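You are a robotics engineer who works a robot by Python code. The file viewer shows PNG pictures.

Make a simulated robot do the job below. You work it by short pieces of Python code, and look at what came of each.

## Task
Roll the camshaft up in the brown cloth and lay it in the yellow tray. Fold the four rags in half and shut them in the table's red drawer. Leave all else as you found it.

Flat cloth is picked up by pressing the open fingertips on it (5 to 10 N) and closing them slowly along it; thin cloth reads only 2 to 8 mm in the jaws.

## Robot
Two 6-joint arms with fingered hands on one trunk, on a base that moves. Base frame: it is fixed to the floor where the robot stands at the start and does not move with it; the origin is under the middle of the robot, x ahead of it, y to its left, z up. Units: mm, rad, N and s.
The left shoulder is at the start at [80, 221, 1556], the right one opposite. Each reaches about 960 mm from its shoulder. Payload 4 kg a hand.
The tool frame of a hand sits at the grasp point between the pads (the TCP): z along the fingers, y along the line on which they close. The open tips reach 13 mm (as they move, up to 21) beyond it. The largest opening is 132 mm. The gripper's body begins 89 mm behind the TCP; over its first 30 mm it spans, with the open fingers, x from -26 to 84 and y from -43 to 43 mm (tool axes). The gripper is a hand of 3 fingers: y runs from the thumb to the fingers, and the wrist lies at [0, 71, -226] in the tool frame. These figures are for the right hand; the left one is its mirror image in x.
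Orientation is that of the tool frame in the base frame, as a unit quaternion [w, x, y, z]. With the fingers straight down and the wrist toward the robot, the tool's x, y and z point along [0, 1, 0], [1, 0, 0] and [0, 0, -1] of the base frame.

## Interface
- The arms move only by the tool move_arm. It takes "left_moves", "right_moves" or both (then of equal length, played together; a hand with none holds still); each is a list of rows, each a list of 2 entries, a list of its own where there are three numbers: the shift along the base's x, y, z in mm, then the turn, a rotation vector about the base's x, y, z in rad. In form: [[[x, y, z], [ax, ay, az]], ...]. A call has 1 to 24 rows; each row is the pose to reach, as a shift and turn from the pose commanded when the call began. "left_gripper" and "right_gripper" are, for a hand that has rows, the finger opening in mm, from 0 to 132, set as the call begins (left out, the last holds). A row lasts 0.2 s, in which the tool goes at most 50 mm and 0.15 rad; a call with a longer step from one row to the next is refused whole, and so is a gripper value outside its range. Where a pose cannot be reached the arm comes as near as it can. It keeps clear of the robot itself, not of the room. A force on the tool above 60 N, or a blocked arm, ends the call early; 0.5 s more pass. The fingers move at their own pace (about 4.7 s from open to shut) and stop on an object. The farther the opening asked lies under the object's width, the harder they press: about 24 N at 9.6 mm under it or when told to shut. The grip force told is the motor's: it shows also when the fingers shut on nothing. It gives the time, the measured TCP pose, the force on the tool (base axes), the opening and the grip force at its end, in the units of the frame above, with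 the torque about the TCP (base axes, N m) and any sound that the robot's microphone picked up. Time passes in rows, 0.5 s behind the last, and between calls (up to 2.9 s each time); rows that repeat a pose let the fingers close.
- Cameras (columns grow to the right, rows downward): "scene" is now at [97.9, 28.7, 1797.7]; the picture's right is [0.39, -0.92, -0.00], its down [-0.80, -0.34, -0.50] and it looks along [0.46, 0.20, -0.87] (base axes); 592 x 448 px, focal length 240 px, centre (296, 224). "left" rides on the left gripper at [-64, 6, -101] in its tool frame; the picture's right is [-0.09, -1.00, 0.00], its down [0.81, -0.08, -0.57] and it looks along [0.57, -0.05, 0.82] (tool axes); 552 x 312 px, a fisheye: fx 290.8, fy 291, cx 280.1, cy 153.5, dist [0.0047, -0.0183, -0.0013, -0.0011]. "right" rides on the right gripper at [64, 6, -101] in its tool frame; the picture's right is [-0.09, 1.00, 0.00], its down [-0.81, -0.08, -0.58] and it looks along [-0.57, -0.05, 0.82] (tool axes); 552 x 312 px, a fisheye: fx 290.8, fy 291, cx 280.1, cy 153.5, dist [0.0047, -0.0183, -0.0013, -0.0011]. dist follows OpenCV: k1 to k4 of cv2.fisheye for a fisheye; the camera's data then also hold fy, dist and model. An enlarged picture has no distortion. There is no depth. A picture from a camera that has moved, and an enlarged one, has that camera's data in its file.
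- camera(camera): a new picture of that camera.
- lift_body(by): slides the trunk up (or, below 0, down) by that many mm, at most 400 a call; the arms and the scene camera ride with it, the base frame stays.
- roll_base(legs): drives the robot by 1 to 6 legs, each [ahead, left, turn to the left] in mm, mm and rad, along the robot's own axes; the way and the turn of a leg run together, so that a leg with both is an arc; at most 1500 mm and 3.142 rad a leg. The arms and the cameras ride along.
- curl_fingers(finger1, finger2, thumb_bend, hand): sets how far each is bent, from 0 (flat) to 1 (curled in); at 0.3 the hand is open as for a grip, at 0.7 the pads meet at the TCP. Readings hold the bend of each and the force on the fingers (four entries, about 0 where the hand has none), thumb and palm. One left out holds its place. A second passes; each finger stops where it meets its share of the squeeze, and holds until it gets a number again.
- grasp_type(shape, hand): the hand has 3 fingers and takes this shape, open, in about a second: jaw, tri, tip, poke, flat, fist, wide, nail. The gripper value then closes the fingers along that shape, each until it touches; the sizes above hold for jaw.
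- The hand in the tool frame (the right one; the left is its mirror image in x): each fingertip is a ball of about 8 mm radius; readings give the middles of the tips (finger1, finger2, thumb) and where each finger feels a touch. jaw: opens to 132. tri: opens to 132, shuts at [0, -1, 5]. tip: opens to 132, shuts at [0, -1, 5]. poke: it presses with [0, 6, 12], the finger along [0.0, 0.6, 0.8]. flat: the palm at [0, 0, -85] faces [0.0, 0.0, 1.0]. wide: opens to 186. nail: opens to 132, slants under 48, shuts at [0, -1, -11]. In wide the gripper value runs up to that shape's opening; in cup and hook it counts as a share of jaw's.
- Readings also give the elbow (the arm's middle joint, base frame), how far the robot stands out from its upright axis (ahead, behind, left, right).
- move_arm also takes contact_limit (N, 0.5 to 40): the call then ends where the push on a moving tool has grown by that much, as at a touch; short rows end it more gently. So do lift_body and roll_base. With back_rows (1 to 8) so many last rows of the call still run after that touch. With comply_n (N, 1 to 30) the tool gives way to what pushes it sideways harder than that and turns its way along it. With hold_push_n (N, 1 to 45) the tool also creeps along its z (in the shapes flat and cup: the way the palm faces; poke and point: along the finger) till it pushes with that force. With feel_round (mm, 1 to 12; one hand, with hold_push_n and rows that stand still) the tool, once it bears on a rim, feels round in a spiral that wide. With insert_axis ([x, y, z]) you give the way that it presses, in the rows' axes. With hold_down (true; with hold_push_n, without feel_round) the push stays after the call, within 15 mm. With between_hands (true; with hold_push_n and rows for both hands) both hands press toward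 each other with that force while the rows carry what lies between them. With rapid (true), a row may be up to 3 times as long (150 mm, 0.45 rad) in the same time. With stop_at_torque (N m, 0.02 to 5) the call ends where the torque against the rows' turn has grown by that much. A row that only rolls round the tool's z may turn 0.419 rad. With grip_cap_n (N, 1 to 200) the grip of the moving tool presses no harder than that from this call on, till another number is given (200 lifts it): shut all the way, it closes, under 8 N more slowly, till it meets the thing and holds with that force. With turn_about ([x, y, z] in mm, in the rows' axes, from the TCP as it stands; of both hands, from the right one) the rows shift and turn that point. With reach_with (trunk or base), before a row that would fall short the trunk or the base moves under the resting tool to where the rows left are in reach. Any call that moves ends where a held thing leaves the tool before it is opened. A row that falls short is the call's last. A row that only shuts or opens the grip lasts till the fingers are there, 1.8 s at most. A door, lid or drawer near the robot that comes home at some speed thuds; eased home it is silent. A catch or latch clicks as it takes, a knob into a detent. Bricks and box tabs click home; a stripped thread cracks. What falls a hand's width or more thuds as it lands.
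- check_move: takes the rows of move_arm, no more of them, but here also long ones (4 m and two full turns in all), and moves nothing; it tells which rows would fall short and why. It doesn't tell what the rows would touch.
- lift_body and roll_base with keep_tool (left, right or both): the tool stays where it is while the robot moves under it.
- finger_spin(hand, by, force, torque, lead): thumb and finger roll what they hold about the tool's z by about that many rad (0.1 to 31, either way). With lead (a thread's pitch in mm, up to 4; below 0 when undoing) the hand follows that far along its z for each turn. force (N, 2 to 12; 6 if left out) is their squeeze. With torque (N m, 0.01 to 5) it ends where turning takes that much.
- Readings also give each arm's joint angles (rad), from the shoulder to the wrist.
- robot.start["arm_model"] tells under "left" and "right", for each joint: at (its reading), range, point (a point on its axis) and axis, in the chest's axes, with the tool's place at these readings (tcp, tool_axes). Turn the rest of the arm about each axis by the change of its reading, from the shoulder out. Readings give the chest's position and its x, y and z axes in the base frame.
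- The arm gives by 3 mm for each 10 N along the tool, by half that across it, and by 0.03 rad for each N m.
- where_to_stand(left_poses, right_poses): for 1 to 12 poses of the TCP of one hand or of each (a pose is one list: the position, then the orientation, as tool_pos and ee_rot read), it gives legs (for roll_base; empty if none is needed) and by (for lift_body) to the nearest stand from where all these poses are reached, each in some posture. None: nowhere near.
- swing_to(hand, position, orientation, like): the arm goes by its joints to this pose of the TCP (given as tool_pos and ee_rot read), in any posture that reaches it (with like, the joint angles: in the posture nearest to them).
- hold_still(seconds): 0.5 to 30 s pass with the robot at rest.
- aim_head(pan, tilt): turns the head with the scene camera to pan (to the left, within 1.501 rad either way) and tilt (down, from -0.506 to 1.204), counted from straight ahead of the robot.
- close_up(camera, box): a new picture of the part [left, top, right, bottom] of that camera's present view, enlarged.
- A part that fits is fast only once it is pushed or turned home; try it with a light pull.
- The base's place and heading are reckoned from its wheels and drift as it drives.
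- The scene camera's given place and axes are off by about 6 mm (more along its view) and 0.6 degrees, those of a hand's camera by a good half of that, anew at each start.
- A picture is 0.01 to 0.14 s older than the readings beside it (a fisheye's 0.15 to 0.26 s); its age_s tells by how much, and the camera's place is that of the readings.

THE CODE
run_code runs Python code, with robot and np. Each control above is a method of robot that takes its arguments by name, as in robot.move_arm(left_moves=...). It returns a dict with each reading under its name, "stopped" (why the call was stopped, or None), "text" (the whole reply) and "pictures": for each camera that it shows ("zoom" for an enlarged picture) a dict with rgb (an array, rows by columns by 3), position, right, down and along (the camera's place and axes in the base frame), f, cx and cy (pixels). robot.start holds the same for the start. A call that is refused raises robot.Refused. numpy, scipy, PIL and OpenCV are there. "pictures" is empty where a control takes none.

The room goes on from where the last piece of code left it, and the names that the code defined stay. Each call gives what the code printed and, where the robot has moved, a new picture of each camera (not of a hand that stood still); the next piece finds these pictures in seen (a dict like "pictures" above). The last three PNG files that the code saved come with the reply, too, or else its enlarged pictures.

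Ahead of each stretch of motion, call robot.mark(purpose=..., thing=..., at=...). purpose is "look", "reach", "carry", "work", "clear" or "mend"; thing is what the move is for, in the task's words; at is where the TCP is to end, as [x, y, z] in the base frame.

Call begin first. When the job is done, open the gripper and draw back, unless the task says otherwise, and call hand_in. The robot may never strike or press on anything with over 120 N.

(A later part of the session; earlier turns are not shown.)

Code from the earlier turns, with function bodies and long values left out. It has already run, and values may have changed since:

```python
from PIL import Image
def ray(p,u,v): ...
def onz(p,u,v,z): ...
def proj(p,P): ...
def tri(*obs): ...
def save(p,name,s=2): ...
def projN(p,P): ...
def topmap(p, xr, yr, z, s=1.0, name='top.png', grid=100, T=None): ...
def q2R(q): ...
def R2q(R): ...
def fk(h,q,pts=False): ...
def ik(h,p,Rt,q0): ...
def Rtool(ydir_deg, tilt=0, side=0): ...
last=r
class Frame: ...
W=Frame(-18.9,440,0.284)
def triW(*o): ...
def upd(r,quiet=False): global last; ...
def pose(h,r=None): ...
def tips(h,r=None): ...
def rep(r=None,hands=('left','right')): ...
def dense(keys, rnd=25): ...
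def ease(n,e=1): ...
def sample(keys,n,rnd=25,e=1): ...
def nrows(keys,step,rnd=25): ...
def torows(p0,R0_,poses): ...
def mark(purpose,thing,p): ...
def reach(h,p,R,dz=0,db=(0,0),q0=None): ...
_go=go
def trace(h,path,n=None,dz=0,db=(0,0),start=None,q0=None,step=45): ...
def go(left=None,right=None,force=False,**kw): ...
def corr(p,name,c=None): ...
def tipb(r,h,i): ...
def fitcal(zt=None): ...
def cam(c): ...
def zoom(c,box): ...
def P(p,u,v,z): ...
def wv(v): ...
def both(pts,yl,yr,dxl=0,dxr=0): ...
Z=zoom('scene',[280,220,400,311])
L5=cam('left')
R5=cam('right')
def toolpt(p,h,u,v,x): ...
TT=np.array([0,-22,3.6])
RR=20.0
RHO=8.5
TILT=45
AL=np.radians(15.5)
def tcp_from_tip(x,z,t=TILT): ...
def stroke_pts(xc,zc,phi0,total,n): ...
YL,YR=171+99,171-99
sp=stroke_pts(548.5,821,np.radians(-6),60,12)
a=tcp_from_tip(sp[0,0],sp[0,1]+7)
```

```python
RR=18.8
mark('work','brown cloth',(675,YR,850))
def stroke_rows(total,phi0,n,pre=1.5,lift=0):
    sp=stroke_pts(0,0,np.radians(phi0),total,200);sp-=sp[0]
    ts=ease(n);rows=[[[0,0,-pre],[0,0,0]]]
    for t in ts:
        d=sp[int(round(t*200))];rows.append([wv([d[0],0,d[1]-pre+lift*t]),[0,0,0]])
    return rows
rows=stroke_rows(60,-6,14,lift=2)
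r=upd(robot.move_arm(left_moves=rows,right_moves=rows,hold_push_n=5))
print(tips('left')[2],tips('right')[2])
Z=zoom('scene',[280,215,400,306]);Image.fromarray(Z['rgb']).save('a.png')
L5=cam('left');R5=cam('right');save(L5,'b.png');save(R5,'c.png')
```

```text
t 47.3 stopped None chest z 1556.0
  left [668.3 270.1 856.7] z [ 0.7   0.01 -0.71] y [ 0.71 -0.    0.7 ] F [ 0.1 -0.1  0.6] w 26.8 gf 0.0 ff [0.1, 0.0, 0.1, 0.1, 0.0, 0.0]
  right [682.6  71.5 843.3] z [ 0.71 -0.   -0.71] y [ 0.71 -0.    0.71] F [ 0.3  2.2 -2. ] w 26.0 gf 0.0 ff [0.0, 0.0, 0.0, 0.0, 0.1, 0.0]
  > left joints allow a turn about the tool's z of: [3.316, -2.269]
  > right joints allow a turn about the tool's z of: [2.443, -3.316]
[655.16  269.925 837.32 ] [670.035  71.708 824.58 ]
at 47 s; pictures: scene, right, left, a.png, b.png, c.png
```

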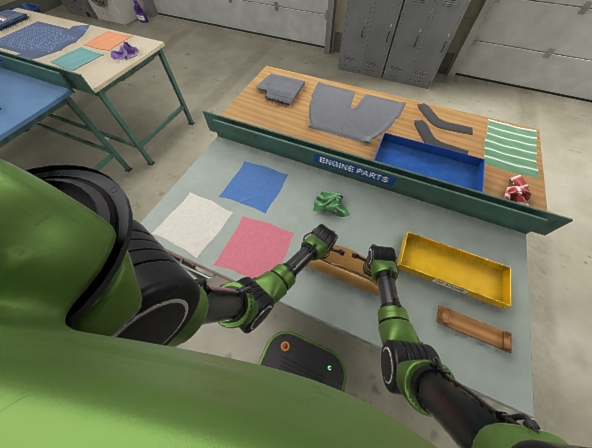

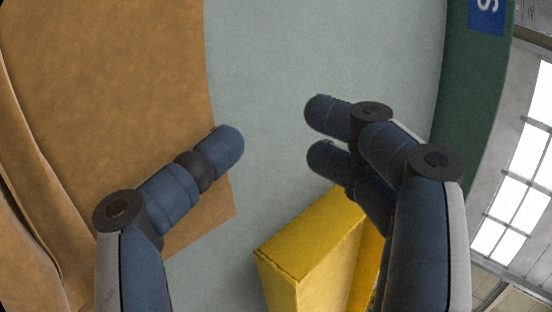

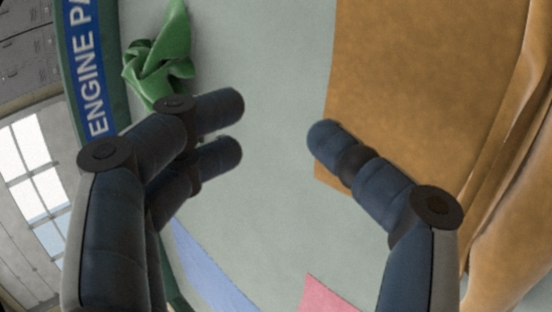

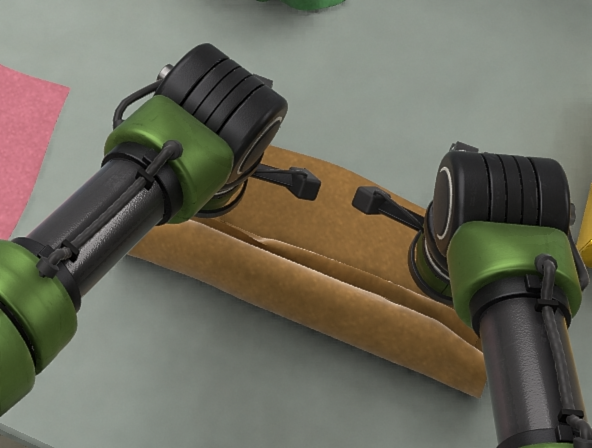

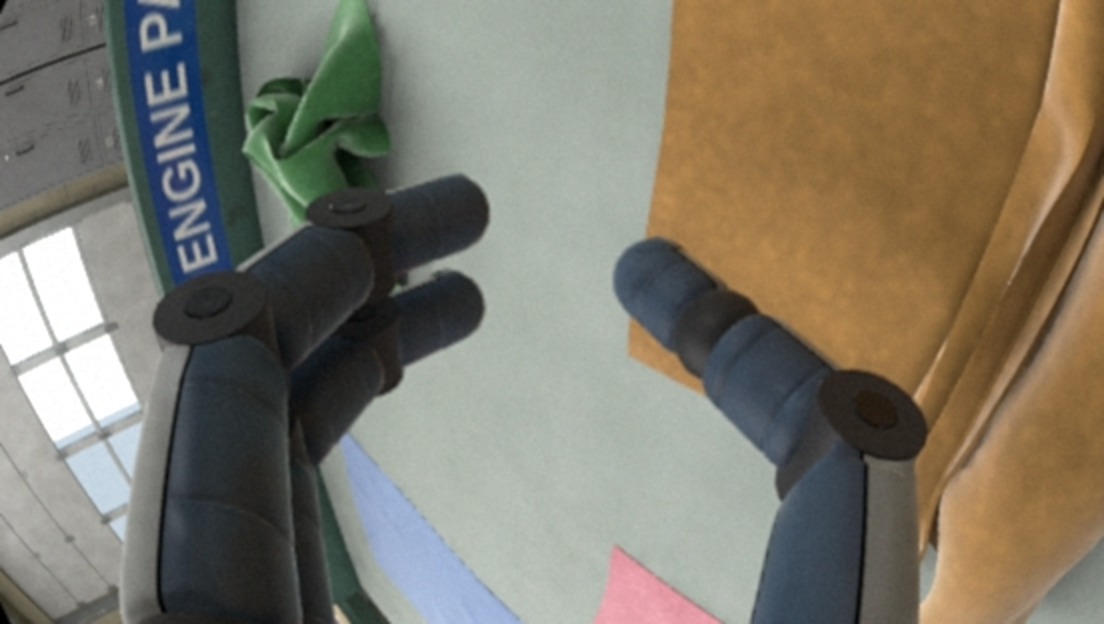

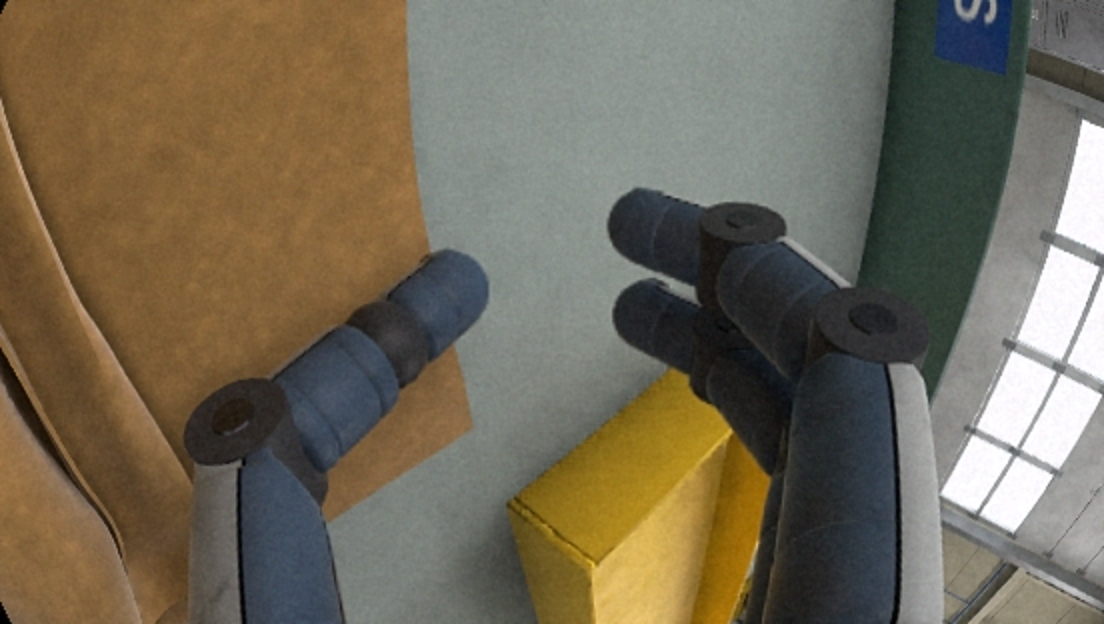

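```python
topmap(Z,(440,760),(-40,380),820,2.2,'a.png',T=W.b,grid=50);
topmap(L5,(480,720),(180,380),810,2.5,'b.png',T=W.b,grid=20);topmap(R5,(480,720),(-40,160),810,2.5,'c.png',T=W.b,grid=20);
print(r['text'])
```

```text
clock: 47.3
left_tool_pos: [547.0, 886.5, 856.7]
left_ee_rot: [0.226, 0.555, 0.74, 0.306]
left_wrist_force: [0.1, -0.1, 0.6]
left_torque: [-0.01, 0.1, 0.02]
left_grip_width: 26.8
left_grip_force: 0.0
left_shape: jaw
left_bend: [0.62, 0.62, 0.62]
left_finger forces: [0.1, 0.0, 0.1, 0.1, 0.0, 0.0]
left_fingertips: [[-12.2, 20.7, 4.6], [12.1, 20.6, 5.4], [-0.2, -23.0, 4.5]]
left_joint angles: [-0.305, 0.136, 0.0, 1.183, -0.031, -1.239, 0.312]
left_elbow: [119.0, 860.0, 1190.0]
right_tool_pos: [616.3, 699.9, 843.3]
right_ee_rot: [0.23, 0.555, 0.739, 0.305]
right_wrist_force: [-0.3, 2.2, -2.0]
right_torque: [-0.21, -0.33, -0.26]
right_grip_width: 26.0
right_grip_force: 0.0
right_shape: jaw
right_bend: [0.62, 0.62, 0.62]
right_finger forces: [0.0, 0.0, 0.0, 0.0, 0.1, 0.0]
right_fingertips: [[12.3, 20.3, 4.9], [-11.7, 21.3, 5.5], [0.2, -22.1, 4.4]]
right_joint angles: [-0.29, 0.188, 0.0, 1.072, -0.028, -1.176, 0.304]
right_elbow: [246.0, 497.0, 1195.0]
left joints allow a turn about the tool's z of: [3.316, -2.269]
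right joints allow a turn about the tool's z of: [2.443, -3.316]
trunk travel left (down, up): [-809.0, 31.0]
robot x, y, heading: [15.4, 625.9, 0.287]
stands out: [630.0, 290.0, 310.0, 310.0]
chest position: [19.9, 628.4, 1556.0]
chest axes: [[0.9589, 0.2837, -0.0024], [-0.2837, 0.9589, 0.0], [0.0023, 0.0007, 1.0]]
head pan, tilt: [0.405, 1.044]
at 47 s; pictures: a.png, b.png, c.png
```

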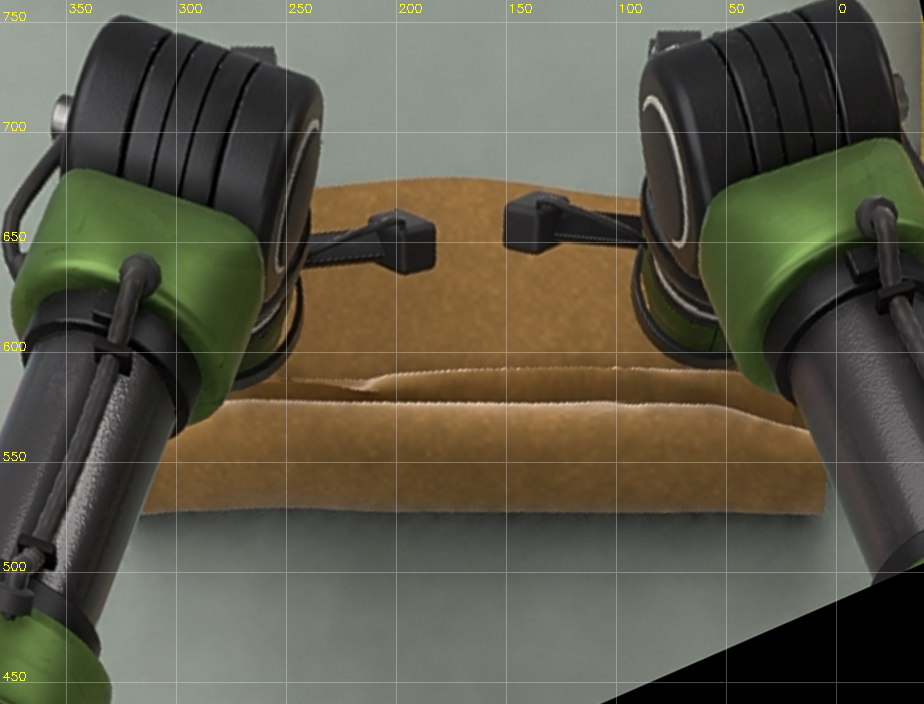

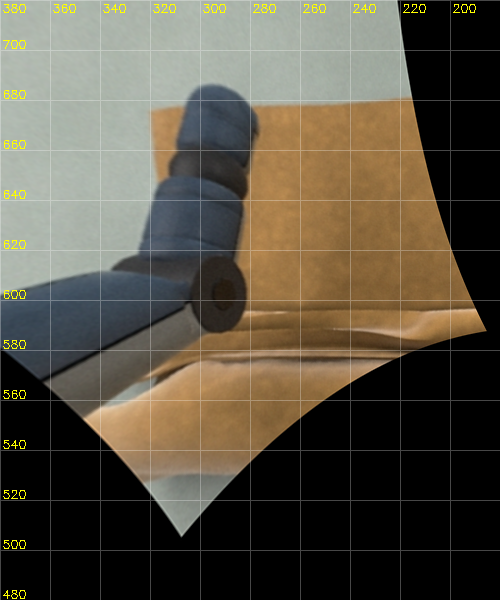

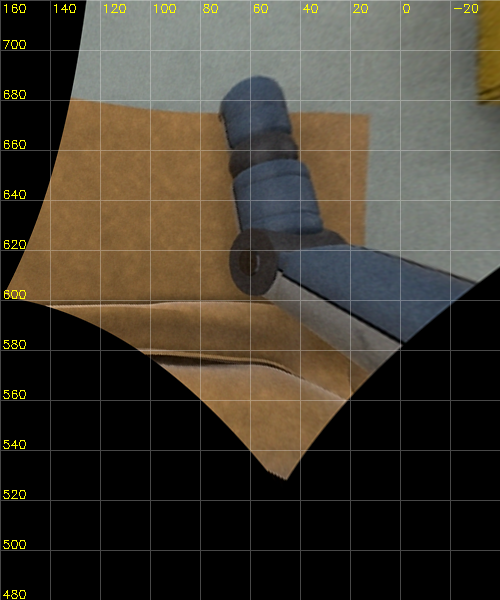

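```python
TILT=30
def T(x,z,t=None): return tcp_from_tip(x,z,TILT if t is None else t)
mark('mend','brown cloth',(T(524,835)[0],YR,T(524,835)[1]))
pts=[T(640,862,42),T(530,862,32),T(508,846),T(508,835)]
r=go(**both(pts,YL,YR),step=30,rnd=14)
F0={h:np.array(last[h+'_wrist_force'])@W.R for h in ('left','right')}
r=go(**both([T(545,835)],YL,YR),n=8,e=0,contact_limit=3)
print(tips('left')[2],tips('right')[2])
L5=cam('left');R5=cam('right');save(L5,'b.png');save(R5,'c.png')
```

```text
t 49.5 stopped None chest z 1556.0
  left [525.8 270.1 849.7] z [ 0.5  -0.   -0.86] y [ 0.86 -0.    0.5 ] F [-0.2  0.2  0.5] w 26.8 gf 0.2 ff [0.0, 0.0, 0.0, 0.0, 0.1, 0.0]
  right [525.   72.4 849.8] z [ 0.5   0.01 -0.87] y [0.87 0.   0.5 ] F [ 0.7  2.3 -1.2] w 26.0 gf 0.1 ff [0.1, 0.0, 0.0, 0.0, 0.0, 0.0]
  > left joints allow a turn about the tool's z of: [3.665, -2.443]
  > right joints allow a turn about the tool's z of: [2.443, -3.665]
t 51.9 stopped None chest z 1556.0
  left [562.2 269.8 849. ] z [ 0.5  -0.   -0.86] y [ 0.86 -0.    0.5 ] F [-0.4  0.3  0.1] w 26.8 gf 0.0 ff [0.0, 0.0, 0.0, 0.0, 0.0, 0.0]
  right [562.4  72.2 849. ] z [ 0.5   0.01 -0.87] y [0.87 0.   0.5 ] F [-1.   2.  -1.1] w 26.0 gf 0.1 ff [0.0, 0.0, 0.0, 0.0, 0.1, 0.0]
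  > left joints allow a turn about the tool's z of: [3.491, -5.411]
  > right joints allow a turn about the tool's z of: [5.411, -5.76]
[544.598 269.597 833.539] [545.445  72.387 834.115]
at 52 s; pictures: scene, right, left, b.png, c.png
```

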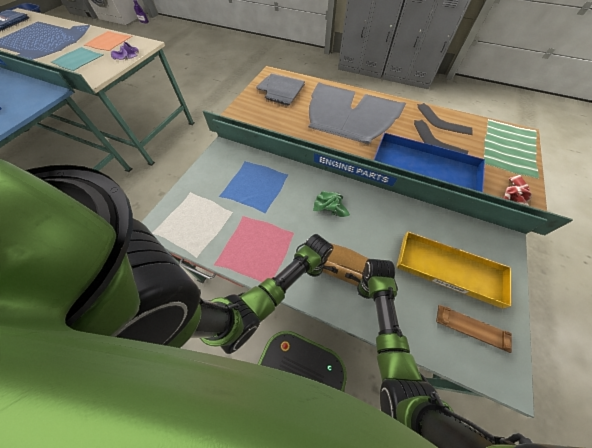

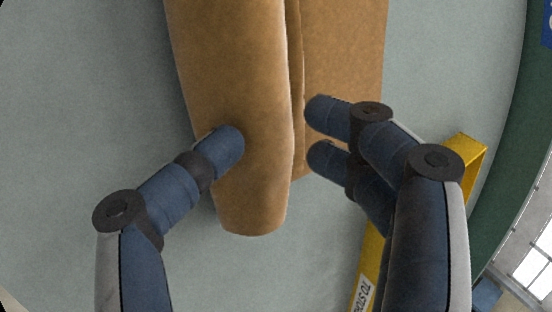

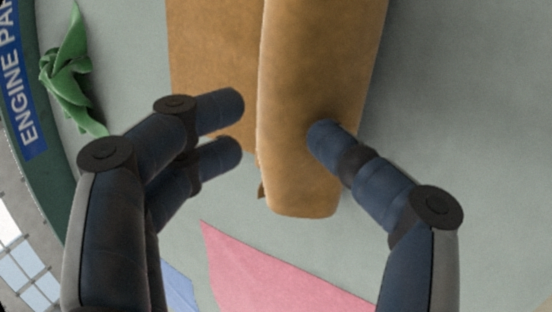

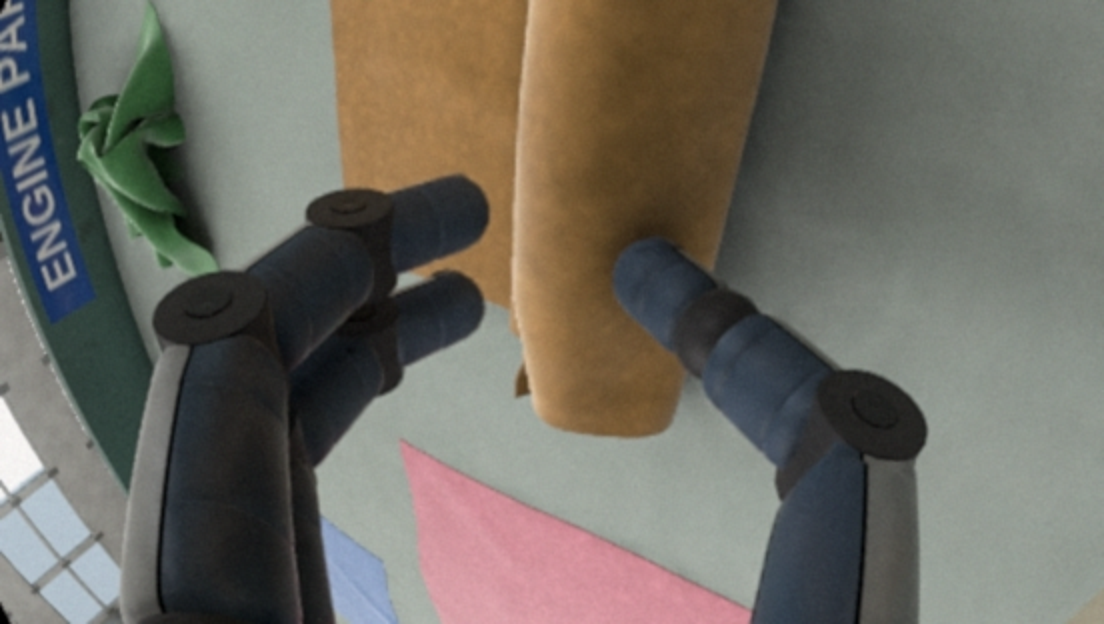

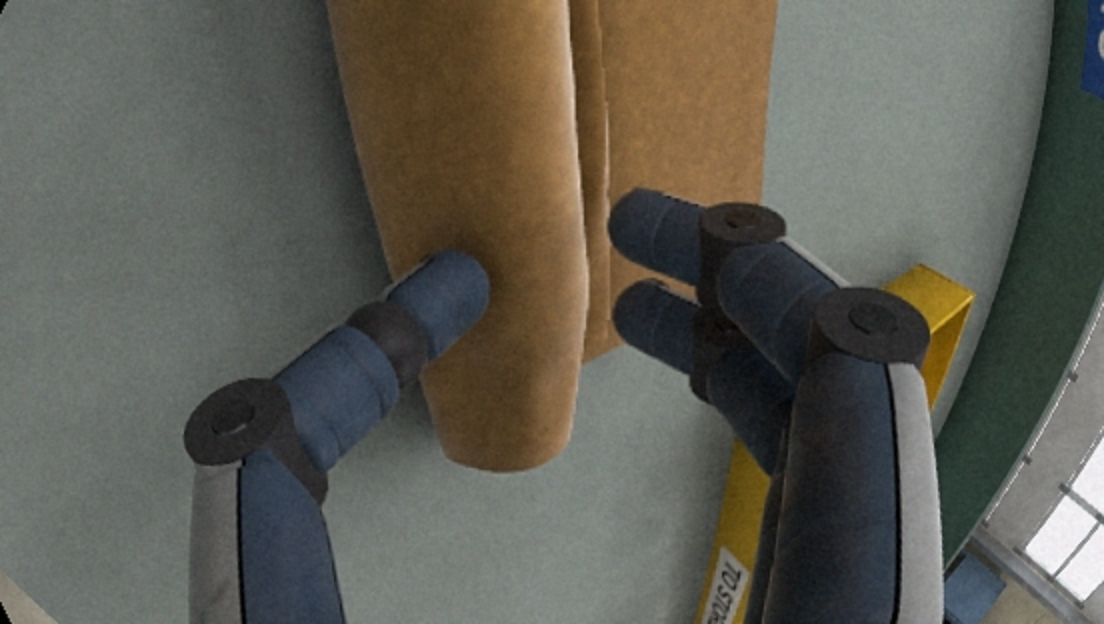

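```python
def look(box=(285,215,405,306)):
    global Z,L5,R5
    Z=zoom('scene',list(box));L5=cam('left');R5=cam('right')
    a=topmap(Z,(480,760),(-40,380),819,2.2,'a.png',T=W.b,grid=20)
    topmap(L5,(480,720),(180,380),812,2.5,'b.png',T=W.b,grid=20);topmap(R5,(480,720),(-40,160),812,2.5,'c.png',T=W.b,grid=20)
    b=np.concatenate([np.array(Image.open('b.png')),np.array(Image.open('c.png'))],1);Image.fromarray(b).save('b.png')
    Image.fromarray(np.concatenate([L5['rgb'],R5['rgb']],1)).save('c.png')
look()
print('far',P(R5,772/2,100/2,801),P(L5,337/2,100/2,801))
print('roll edges R',P(R5,347/2,100/2,819),P(R5,573/2,100/2,819),'L',P(L5,755/2,100/2,819),P(L5,520/2,100/2,819))
```

```text
far [684.907  81.936 801.   ] [683.984 263.143 801.   ]
roll edges R [535.489 114.521 819.   ] [589.082 101.428 819.   ] L [535.388 230.579 819.   ] [591.391 244.046 819.   ]
at 52 s; pictures: a.png, b.png, c.png
```

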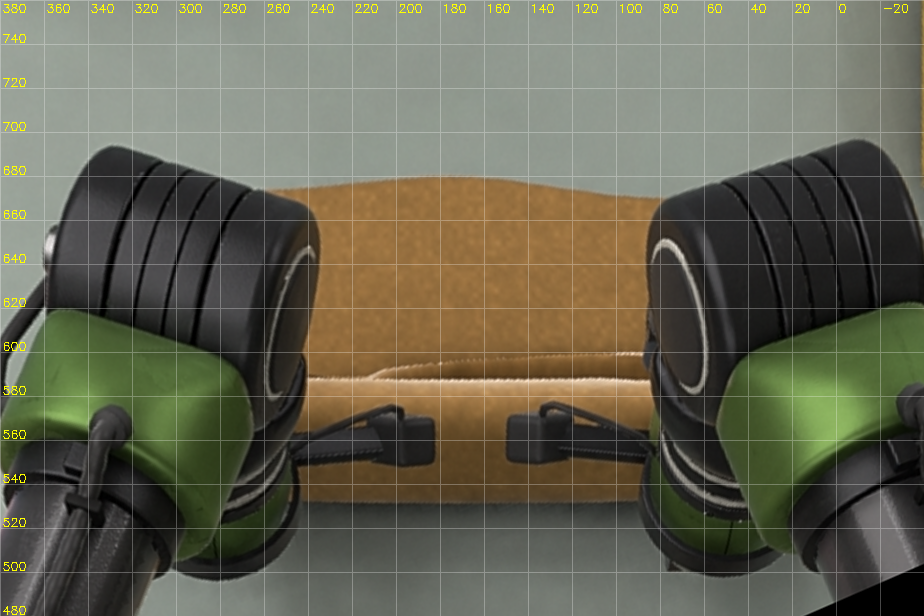

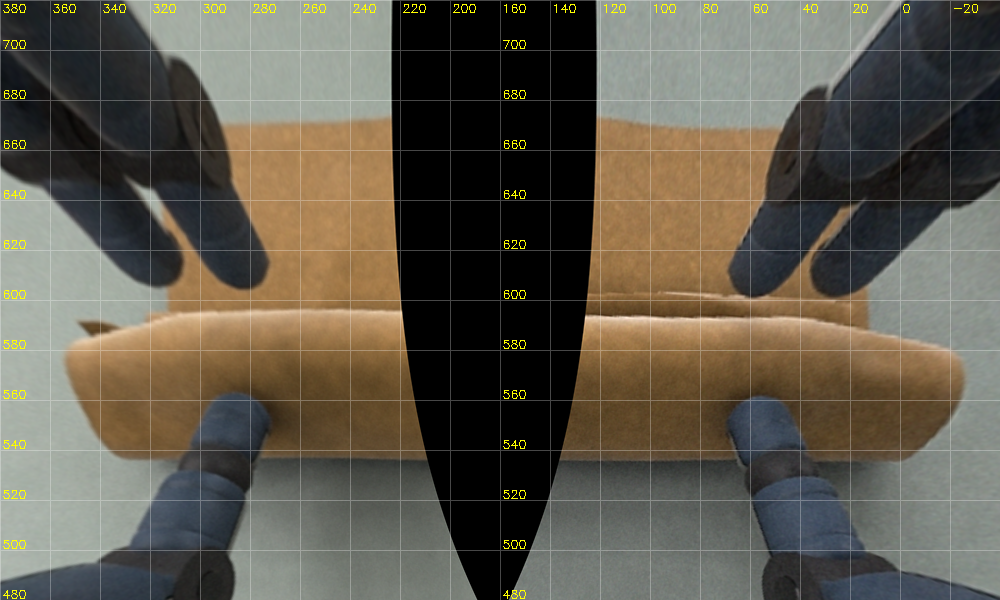

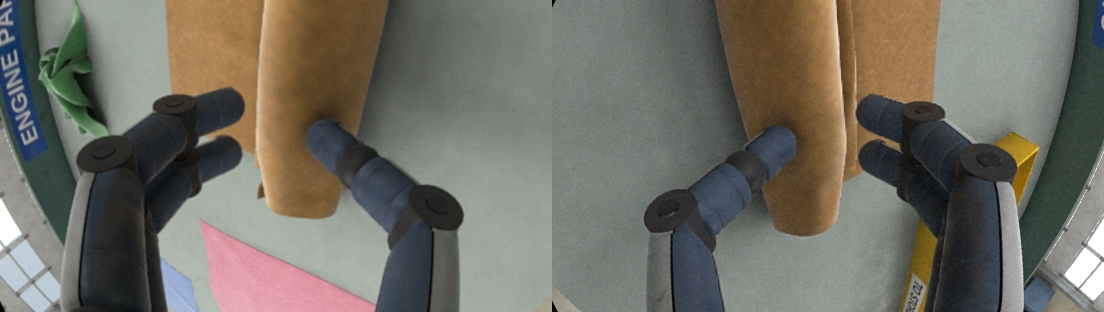

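```python
mark('work','brown cloth',(585,YR,868))
pts=[T(569+28*np.sin(np.radians(f)),818.5+28*np.cos(np.radians(f)),t) for f,t in [(-35,39),(-15,48),(0,55)]]+[T(578,847.5,62)]
r=go(**both(pts,YL,YR),n=8,rnd=6)
a=T(578,838,62)
r=go(**both([a],YL,YR),n=3,e=0,contact_limit=4)
print(tips('left')[2],tips('right')[2]);look()
```

```text
t 54.9 stopped None chest z 1556.0
  left [585.2 270.1 868.2] z [ 0.88 -0.   -0.48] y [0.48 0.   0.88] F [-0.4  0.2 -0.1] w 26.8 gf 0.0 ff [0.0, 0.0, 0.0, 0.0, 0.0, 0.0]
  right [585.2  70.9 868.4] z [ 0.88 -0.01 -0.47] y [ 0.47 -0.    0.88] F [ 0.5  3.1 -2.4] w 26.6 gf 0.1 ff [0.0, 0.1, 0.0, 0.0, 0.0, 0.0]
  > left joints allow a turn about the tool's z of: [3.491, -2.269]
  > right joints allow a turn about the tool's z of: [2.269, -3.491]
t 56.0 stopped stopped in row 3 (right hand): the force on the tool changed by as much as was asked; the commanded pose now lies on the row's line, as far along as the tool got chest z 1556.0
  left [585.3 269.4 866.6] z [ 0.88 -0.   -0.47] y [ 0.47 -0.    0.88] F [-0.2  0.3  1. ] w 27.3 gf 0.1 ff [0.0, 0.1, 0.1, 0.1, 0.0, 0.0]
  right [585.6  71.6 866.6] z [ 0.88 -0.   -0.47] y [ 0.47 -0.    0.88] F [0.8 2.9 0.8] w 24.6 gf 0.1 ff [0.1, 0.0, 0.0, 0.0, 0.6, 0.0]
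  > left joints allow a turn about the tool's z of: [3.491, -2.269]
  > right joints allow a turn about the tool's z of: [2.269, -3.491]
  > stopped in row 3 (right hand): the force on the tool changed by as much as was asked; the commanded pose now lies on the row's line, as far along as the tool got
[578.505 269.22  844.179] [579.482  71.624 846.286]
at 56 s; pictures: scene, right, left, a.png, b.png, c.png
```

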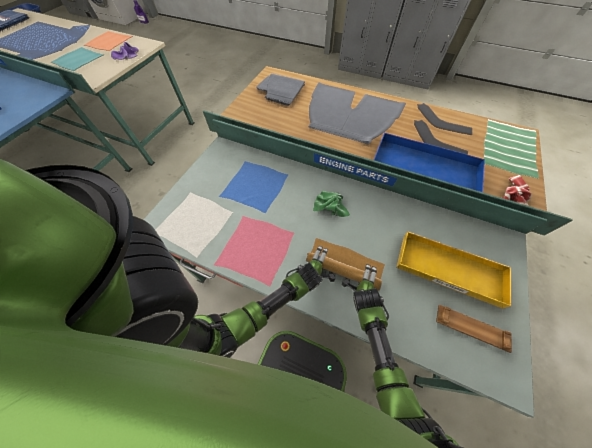

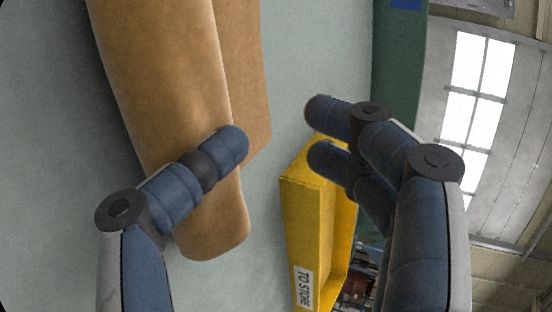

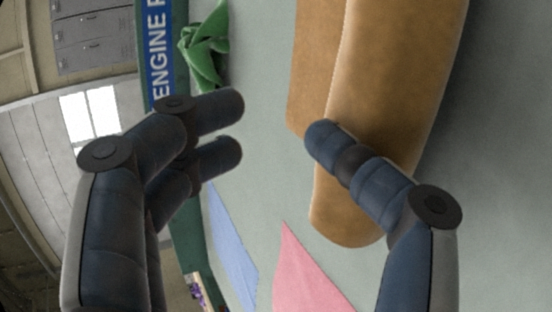

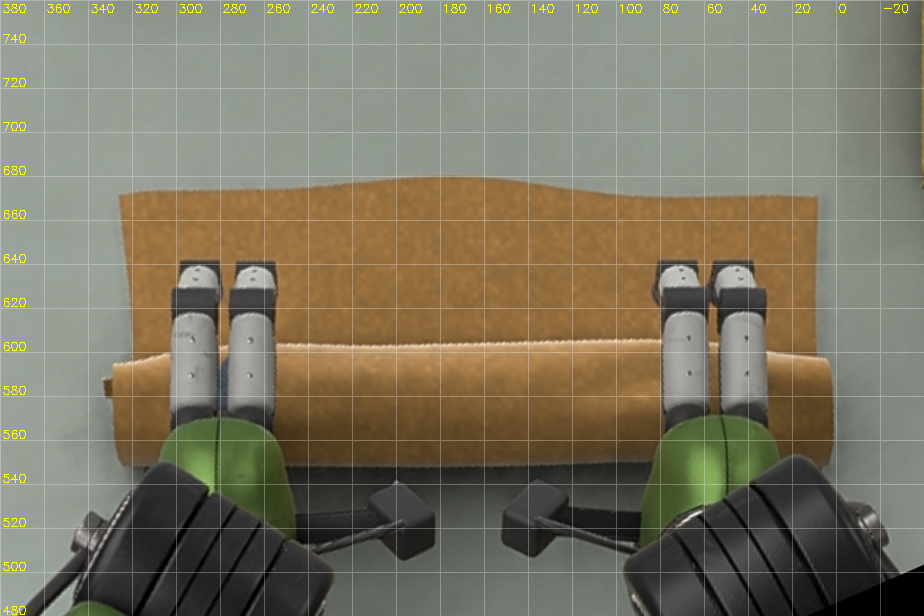

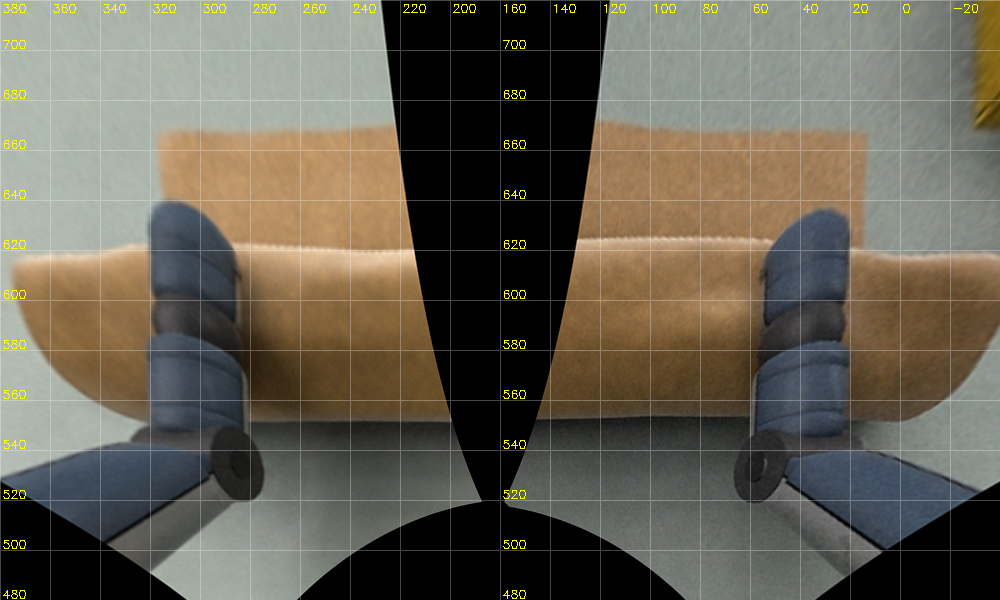

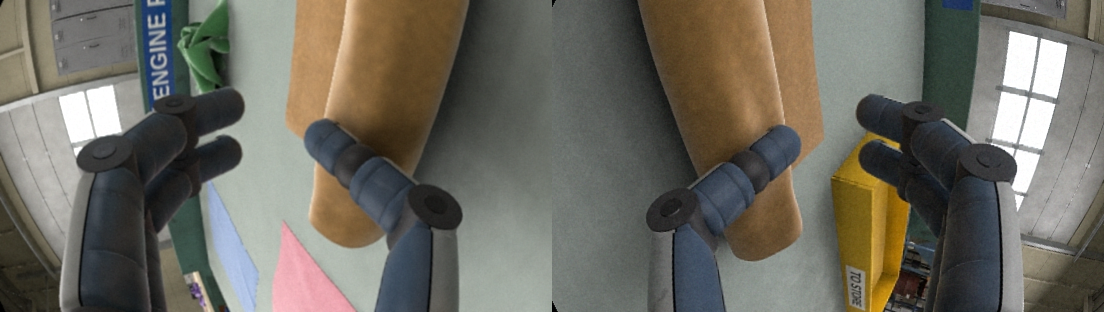

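```python
mark('work','brown cloth',(680,YR,865))
r=go(left=[((587,YL,863.5),None),((637,YL,864),None)],right=[((587,YR,864.5),None),((637,YR,865),None)],n=8,rnd=0)
print(tips('left')[2],tips('right')[2]);look()
```

```text
t 58.3 stopped None chest z 1556.1
  left [634.9 270.3 867.4] z [ 0.88 -0.   -0.47] y [ 0.47 -0.    0.88] F [-2.9  1.8 10.2] w 27.3 gf 0.1 ff [0.1, 0.1, 0.1, 0.0, 7.3, 0.1]
  right [635.5  72.2 869.2] z [ 0.88 -0.   -0.48] y [ 0.48 -0.    0.88] F [-2.6  1.8 11.8] w 26.4 gf 0.1 ff [0.1, 0.0, 0.0, 0.1, 11.2, 0.0]
  > left joints allow a turn about the tool's z of: [3.316, -2.269]
  > right joints allow a turn about the tool's z of: [2.269, -3.316]
[627.94  270.168 845.015] [629.257  72.269 848.918]
at 58 s; pictures: scene, right, left, a.png, b.png, c.png
```

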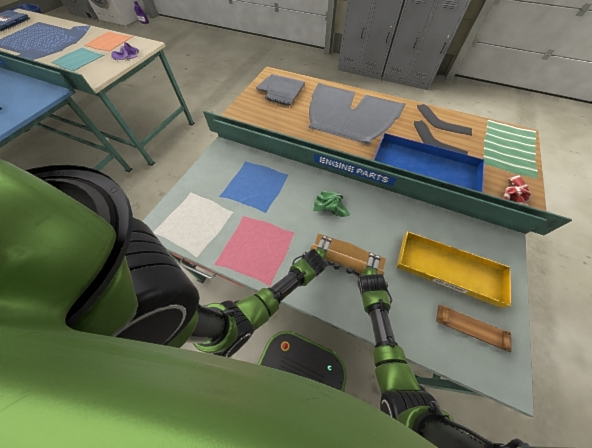

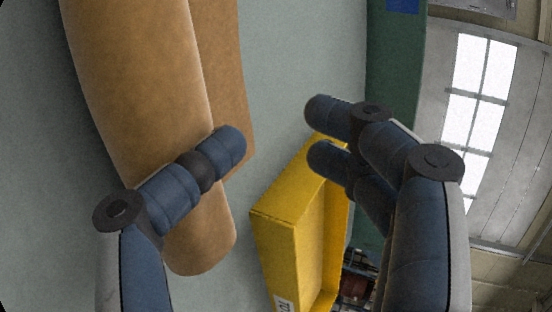

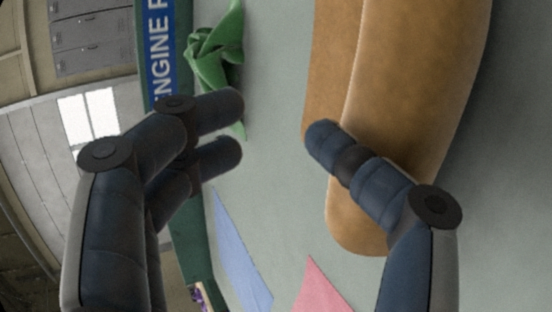

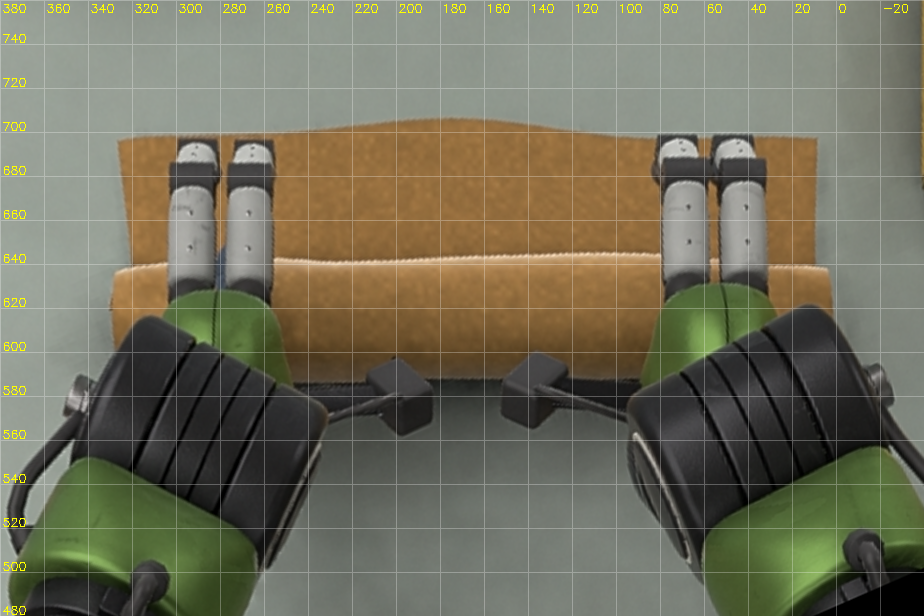

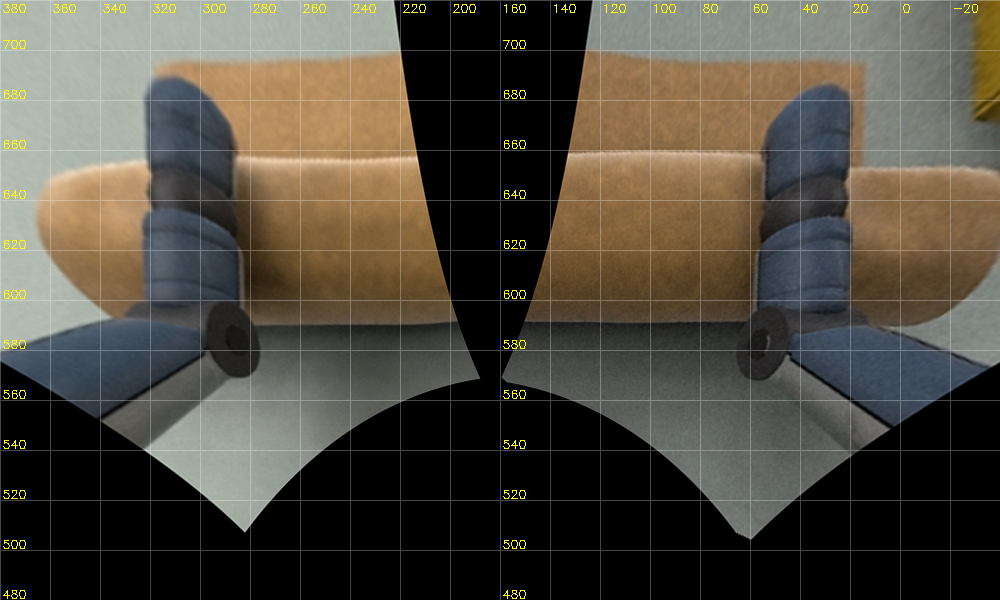

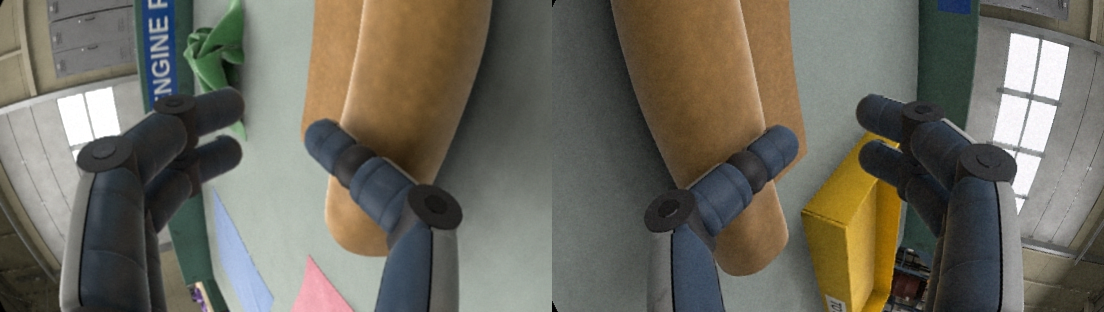

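```python
r=go(left=[((636,YL,868.3),None)],right=[((636.5,YR,870.3),None)],n=1,start={'left':(np.array([637,YL,864]),pose('left')[1]),'right':(np.array([637,YR,865]),pose('right')[1])},force=True)
```

```text
t 59.2 stopped None chest z 1556.0
  left [634.5 270.4 869.7] z [ 0.88 -0.   -0.47] y [0.47 0.   0.88] F [-1.7  0.8  5.9] w 27.5 gf 0.0 ff [0.0, 0.0, 0.1, 0.1, 4.2, 0.1]
  right [636.1  72.1 872.7] z [ 0.88 -0.   -0.48] y [ 0.48 -0.    0.88] F [-1.4  3.9  4.7] w 26.6 gf 0.1 ff [0.0, 0.0, 0.1, 0.0, 6.1, 0.0]
  > left joints allow a turn about the tool's z of: [3.316, -2.269]
  > right joints allow a turn about the tool's z of: [2.269, -3.316]
at 59 s; pictures: scene, right
```

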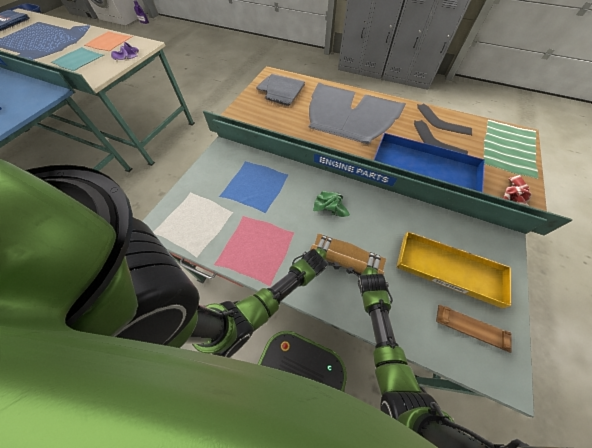

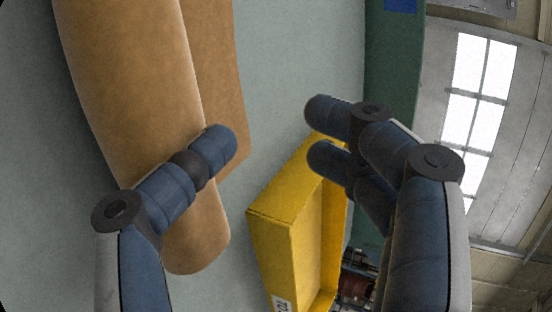

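```python
def rel(l=None,r_=None,n=1,**kw):
    a={}
    for h,d in (('left',l),('right',r_)):
        if d is not None: a[h+'_moves']=[[wv(np.array(d)*(i+1)/n),[0,0,0]] for i in range(n)]
    return upd(robot.move_arm(**a,**kw))
rows=[[wv([5*i+3,0,2]),[0,0,0]] for i in range(6)]
r=upd(robot.move_arm(left_moves=rows,right_moves=rows))
print(tips('left')[2],tips('right')[2]);look()
```

```text
t 61.0 stopped None chest z 1556.0
  left [664.5 270.3 870.1] z [ 0.88  0.   -0.47] y [ 0.47 -0.    0.88] F [-0.4  0.4  1.2] w 25.7 gf 0.1 ff [0.1, 0.1, 0.1, 0.0, 0.1, 0.0]
  right [664.4  71.3 871.5] z [ 0.88 -0.   -0.47] y [ 0.47 -0.    0.88] F [ 0.6  3.5 -2.7] w 26.0 gf 0.0 ff [0.0, 0.0, 0.0, 0.1, 0.0, 0.0]
  > left joints allow a turn about the tool's z of: [3.316, -2.269]
  > right joints allow a turn about the tool's z of: [2.269, -3.316]
[657.688 270.259 848.67 ] [657.644  71.643 850.041]
at 61 s; pictures: scene, right, left, a.png, b.png, c.png
```

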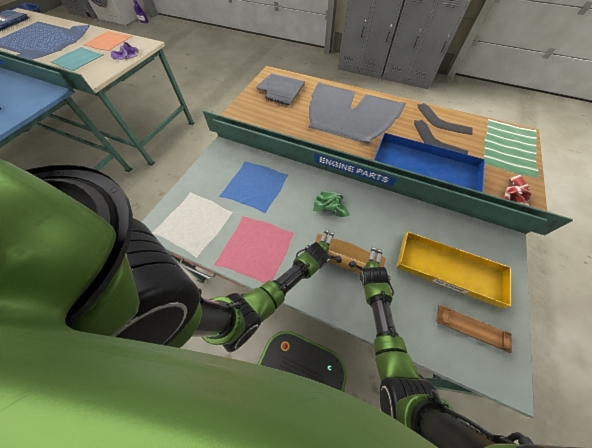

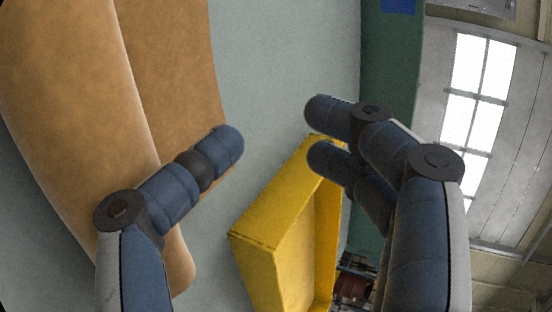

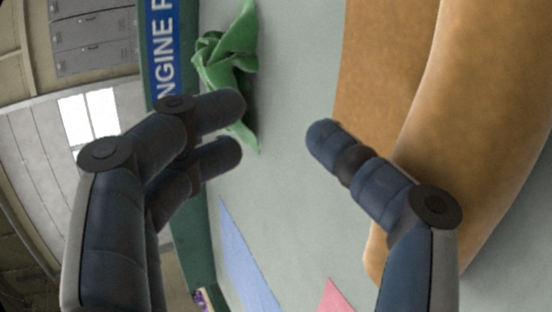

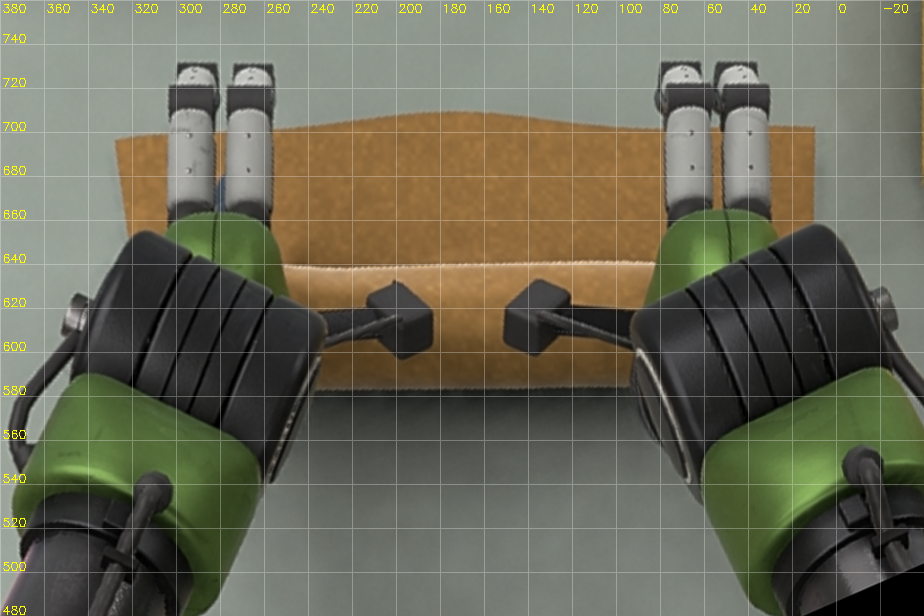

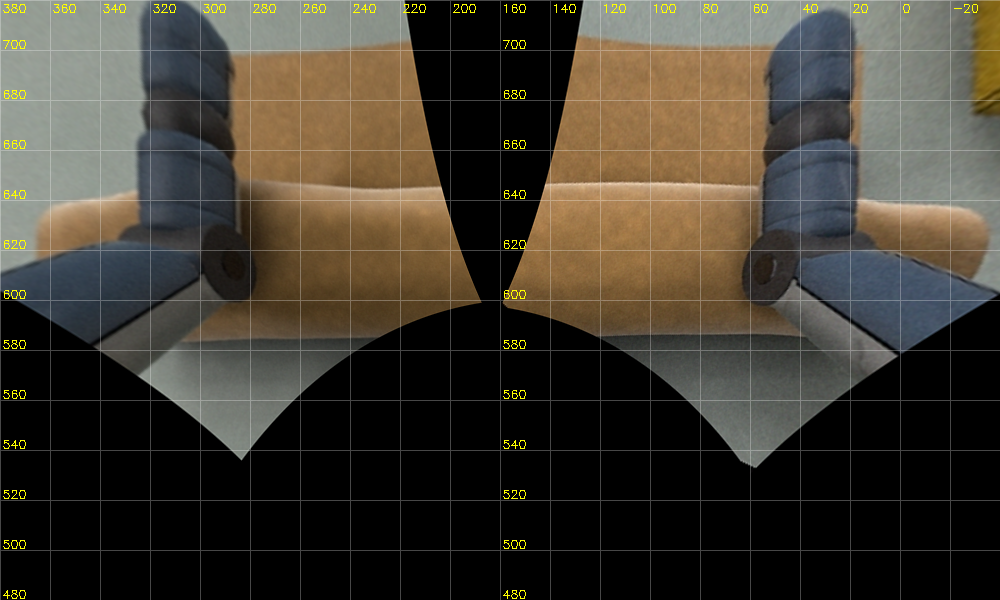

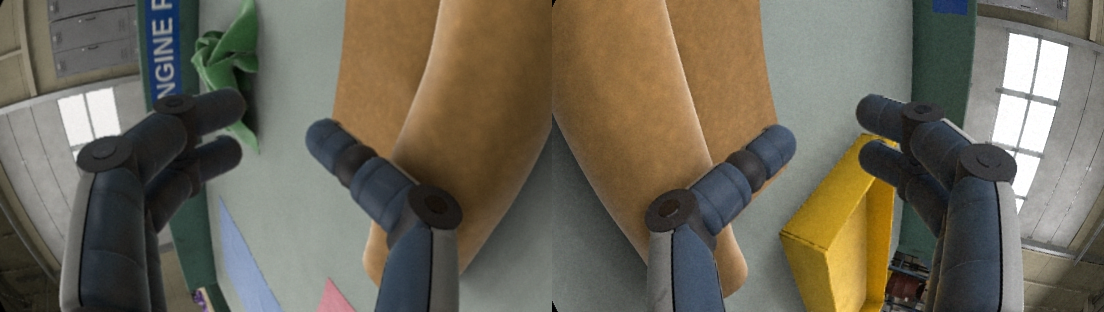

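```python
for dz in (0,-40,-70,-100):
    print(dz,[(t,reach('right',(628,YR,832),Rtool(0,t),dz)[1]) for t in (-6,-3,0,4,8)],reach('right',(607,YR,827),Rtool(0,28),dz),reach('right',(705,171,830),Rtool(0,20),dz),reach('right',(770,-250,830),Rtool(0,25),dz)[1])
save(R5,'a.png');save(L5,'b.png')
```

```text
0 [(-6, np.float64(32.9)), (-3, np.float64(23.9)), (0, np.float64(14.9)), (4, np.float64(3.3)), (8, np.float64(0.0))] (array([-0.3 ,  0.16,  1.12,  0.06, -1.49,  0.29]), np.float64(0.0)) (array([-0.4 ,  0.75,  0.21,  0.14, -1.25,  0.33]), np.float64(28.3)) 52.2
-40 [(-6, np.float64(11.9)), (-3, np.float64(2.6)), (0, np.float64(0.0)), (4, np.float64(0.0)), (8, np.float64(0.0))] (array([-0.3 ,  0.12,  1.3 ,  0.06, -1.62,  0.3 ]), np.float64(0.0)) (array([-0.4 ,  0.8 ,  0.21,  0.14, -1.33,  0.34]), np.float64(6.1)) 30.0
-70 [(-6, np.float64(0.0)), (-3, np.float64(0.0)), (0, np.float64(0.0)), (4, np.float64(0.0)), (8, np.float64(0.0))] (array([-0.3 ,  0.1 ,  1.41,  0.06, -1.71,  0.3 ]), np.float64(0.0)) (array([-0.4 ,  0.67,  0.56,  0.13, -1.56,  0.38]), np.float64(0.0)) 14.4
-100 [(-6, np.float64(12.0)), (-3, np.float64(17.0)), (0, np.float64(19.5)), (4, np.float64(18.0)), (8, np.float64(11.9))] (array([-0.3 ,  0.09,  1.51,  0.06, -1.8 ,  0.31]), np.float64(0.0)) (array([-0.4 ,  0.6 ,  0.78,  0.13, -1.7 ,  0.4 ]), np.float64(0.0)) 0.0
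at 61 s; pictures: a.png, b.png
```

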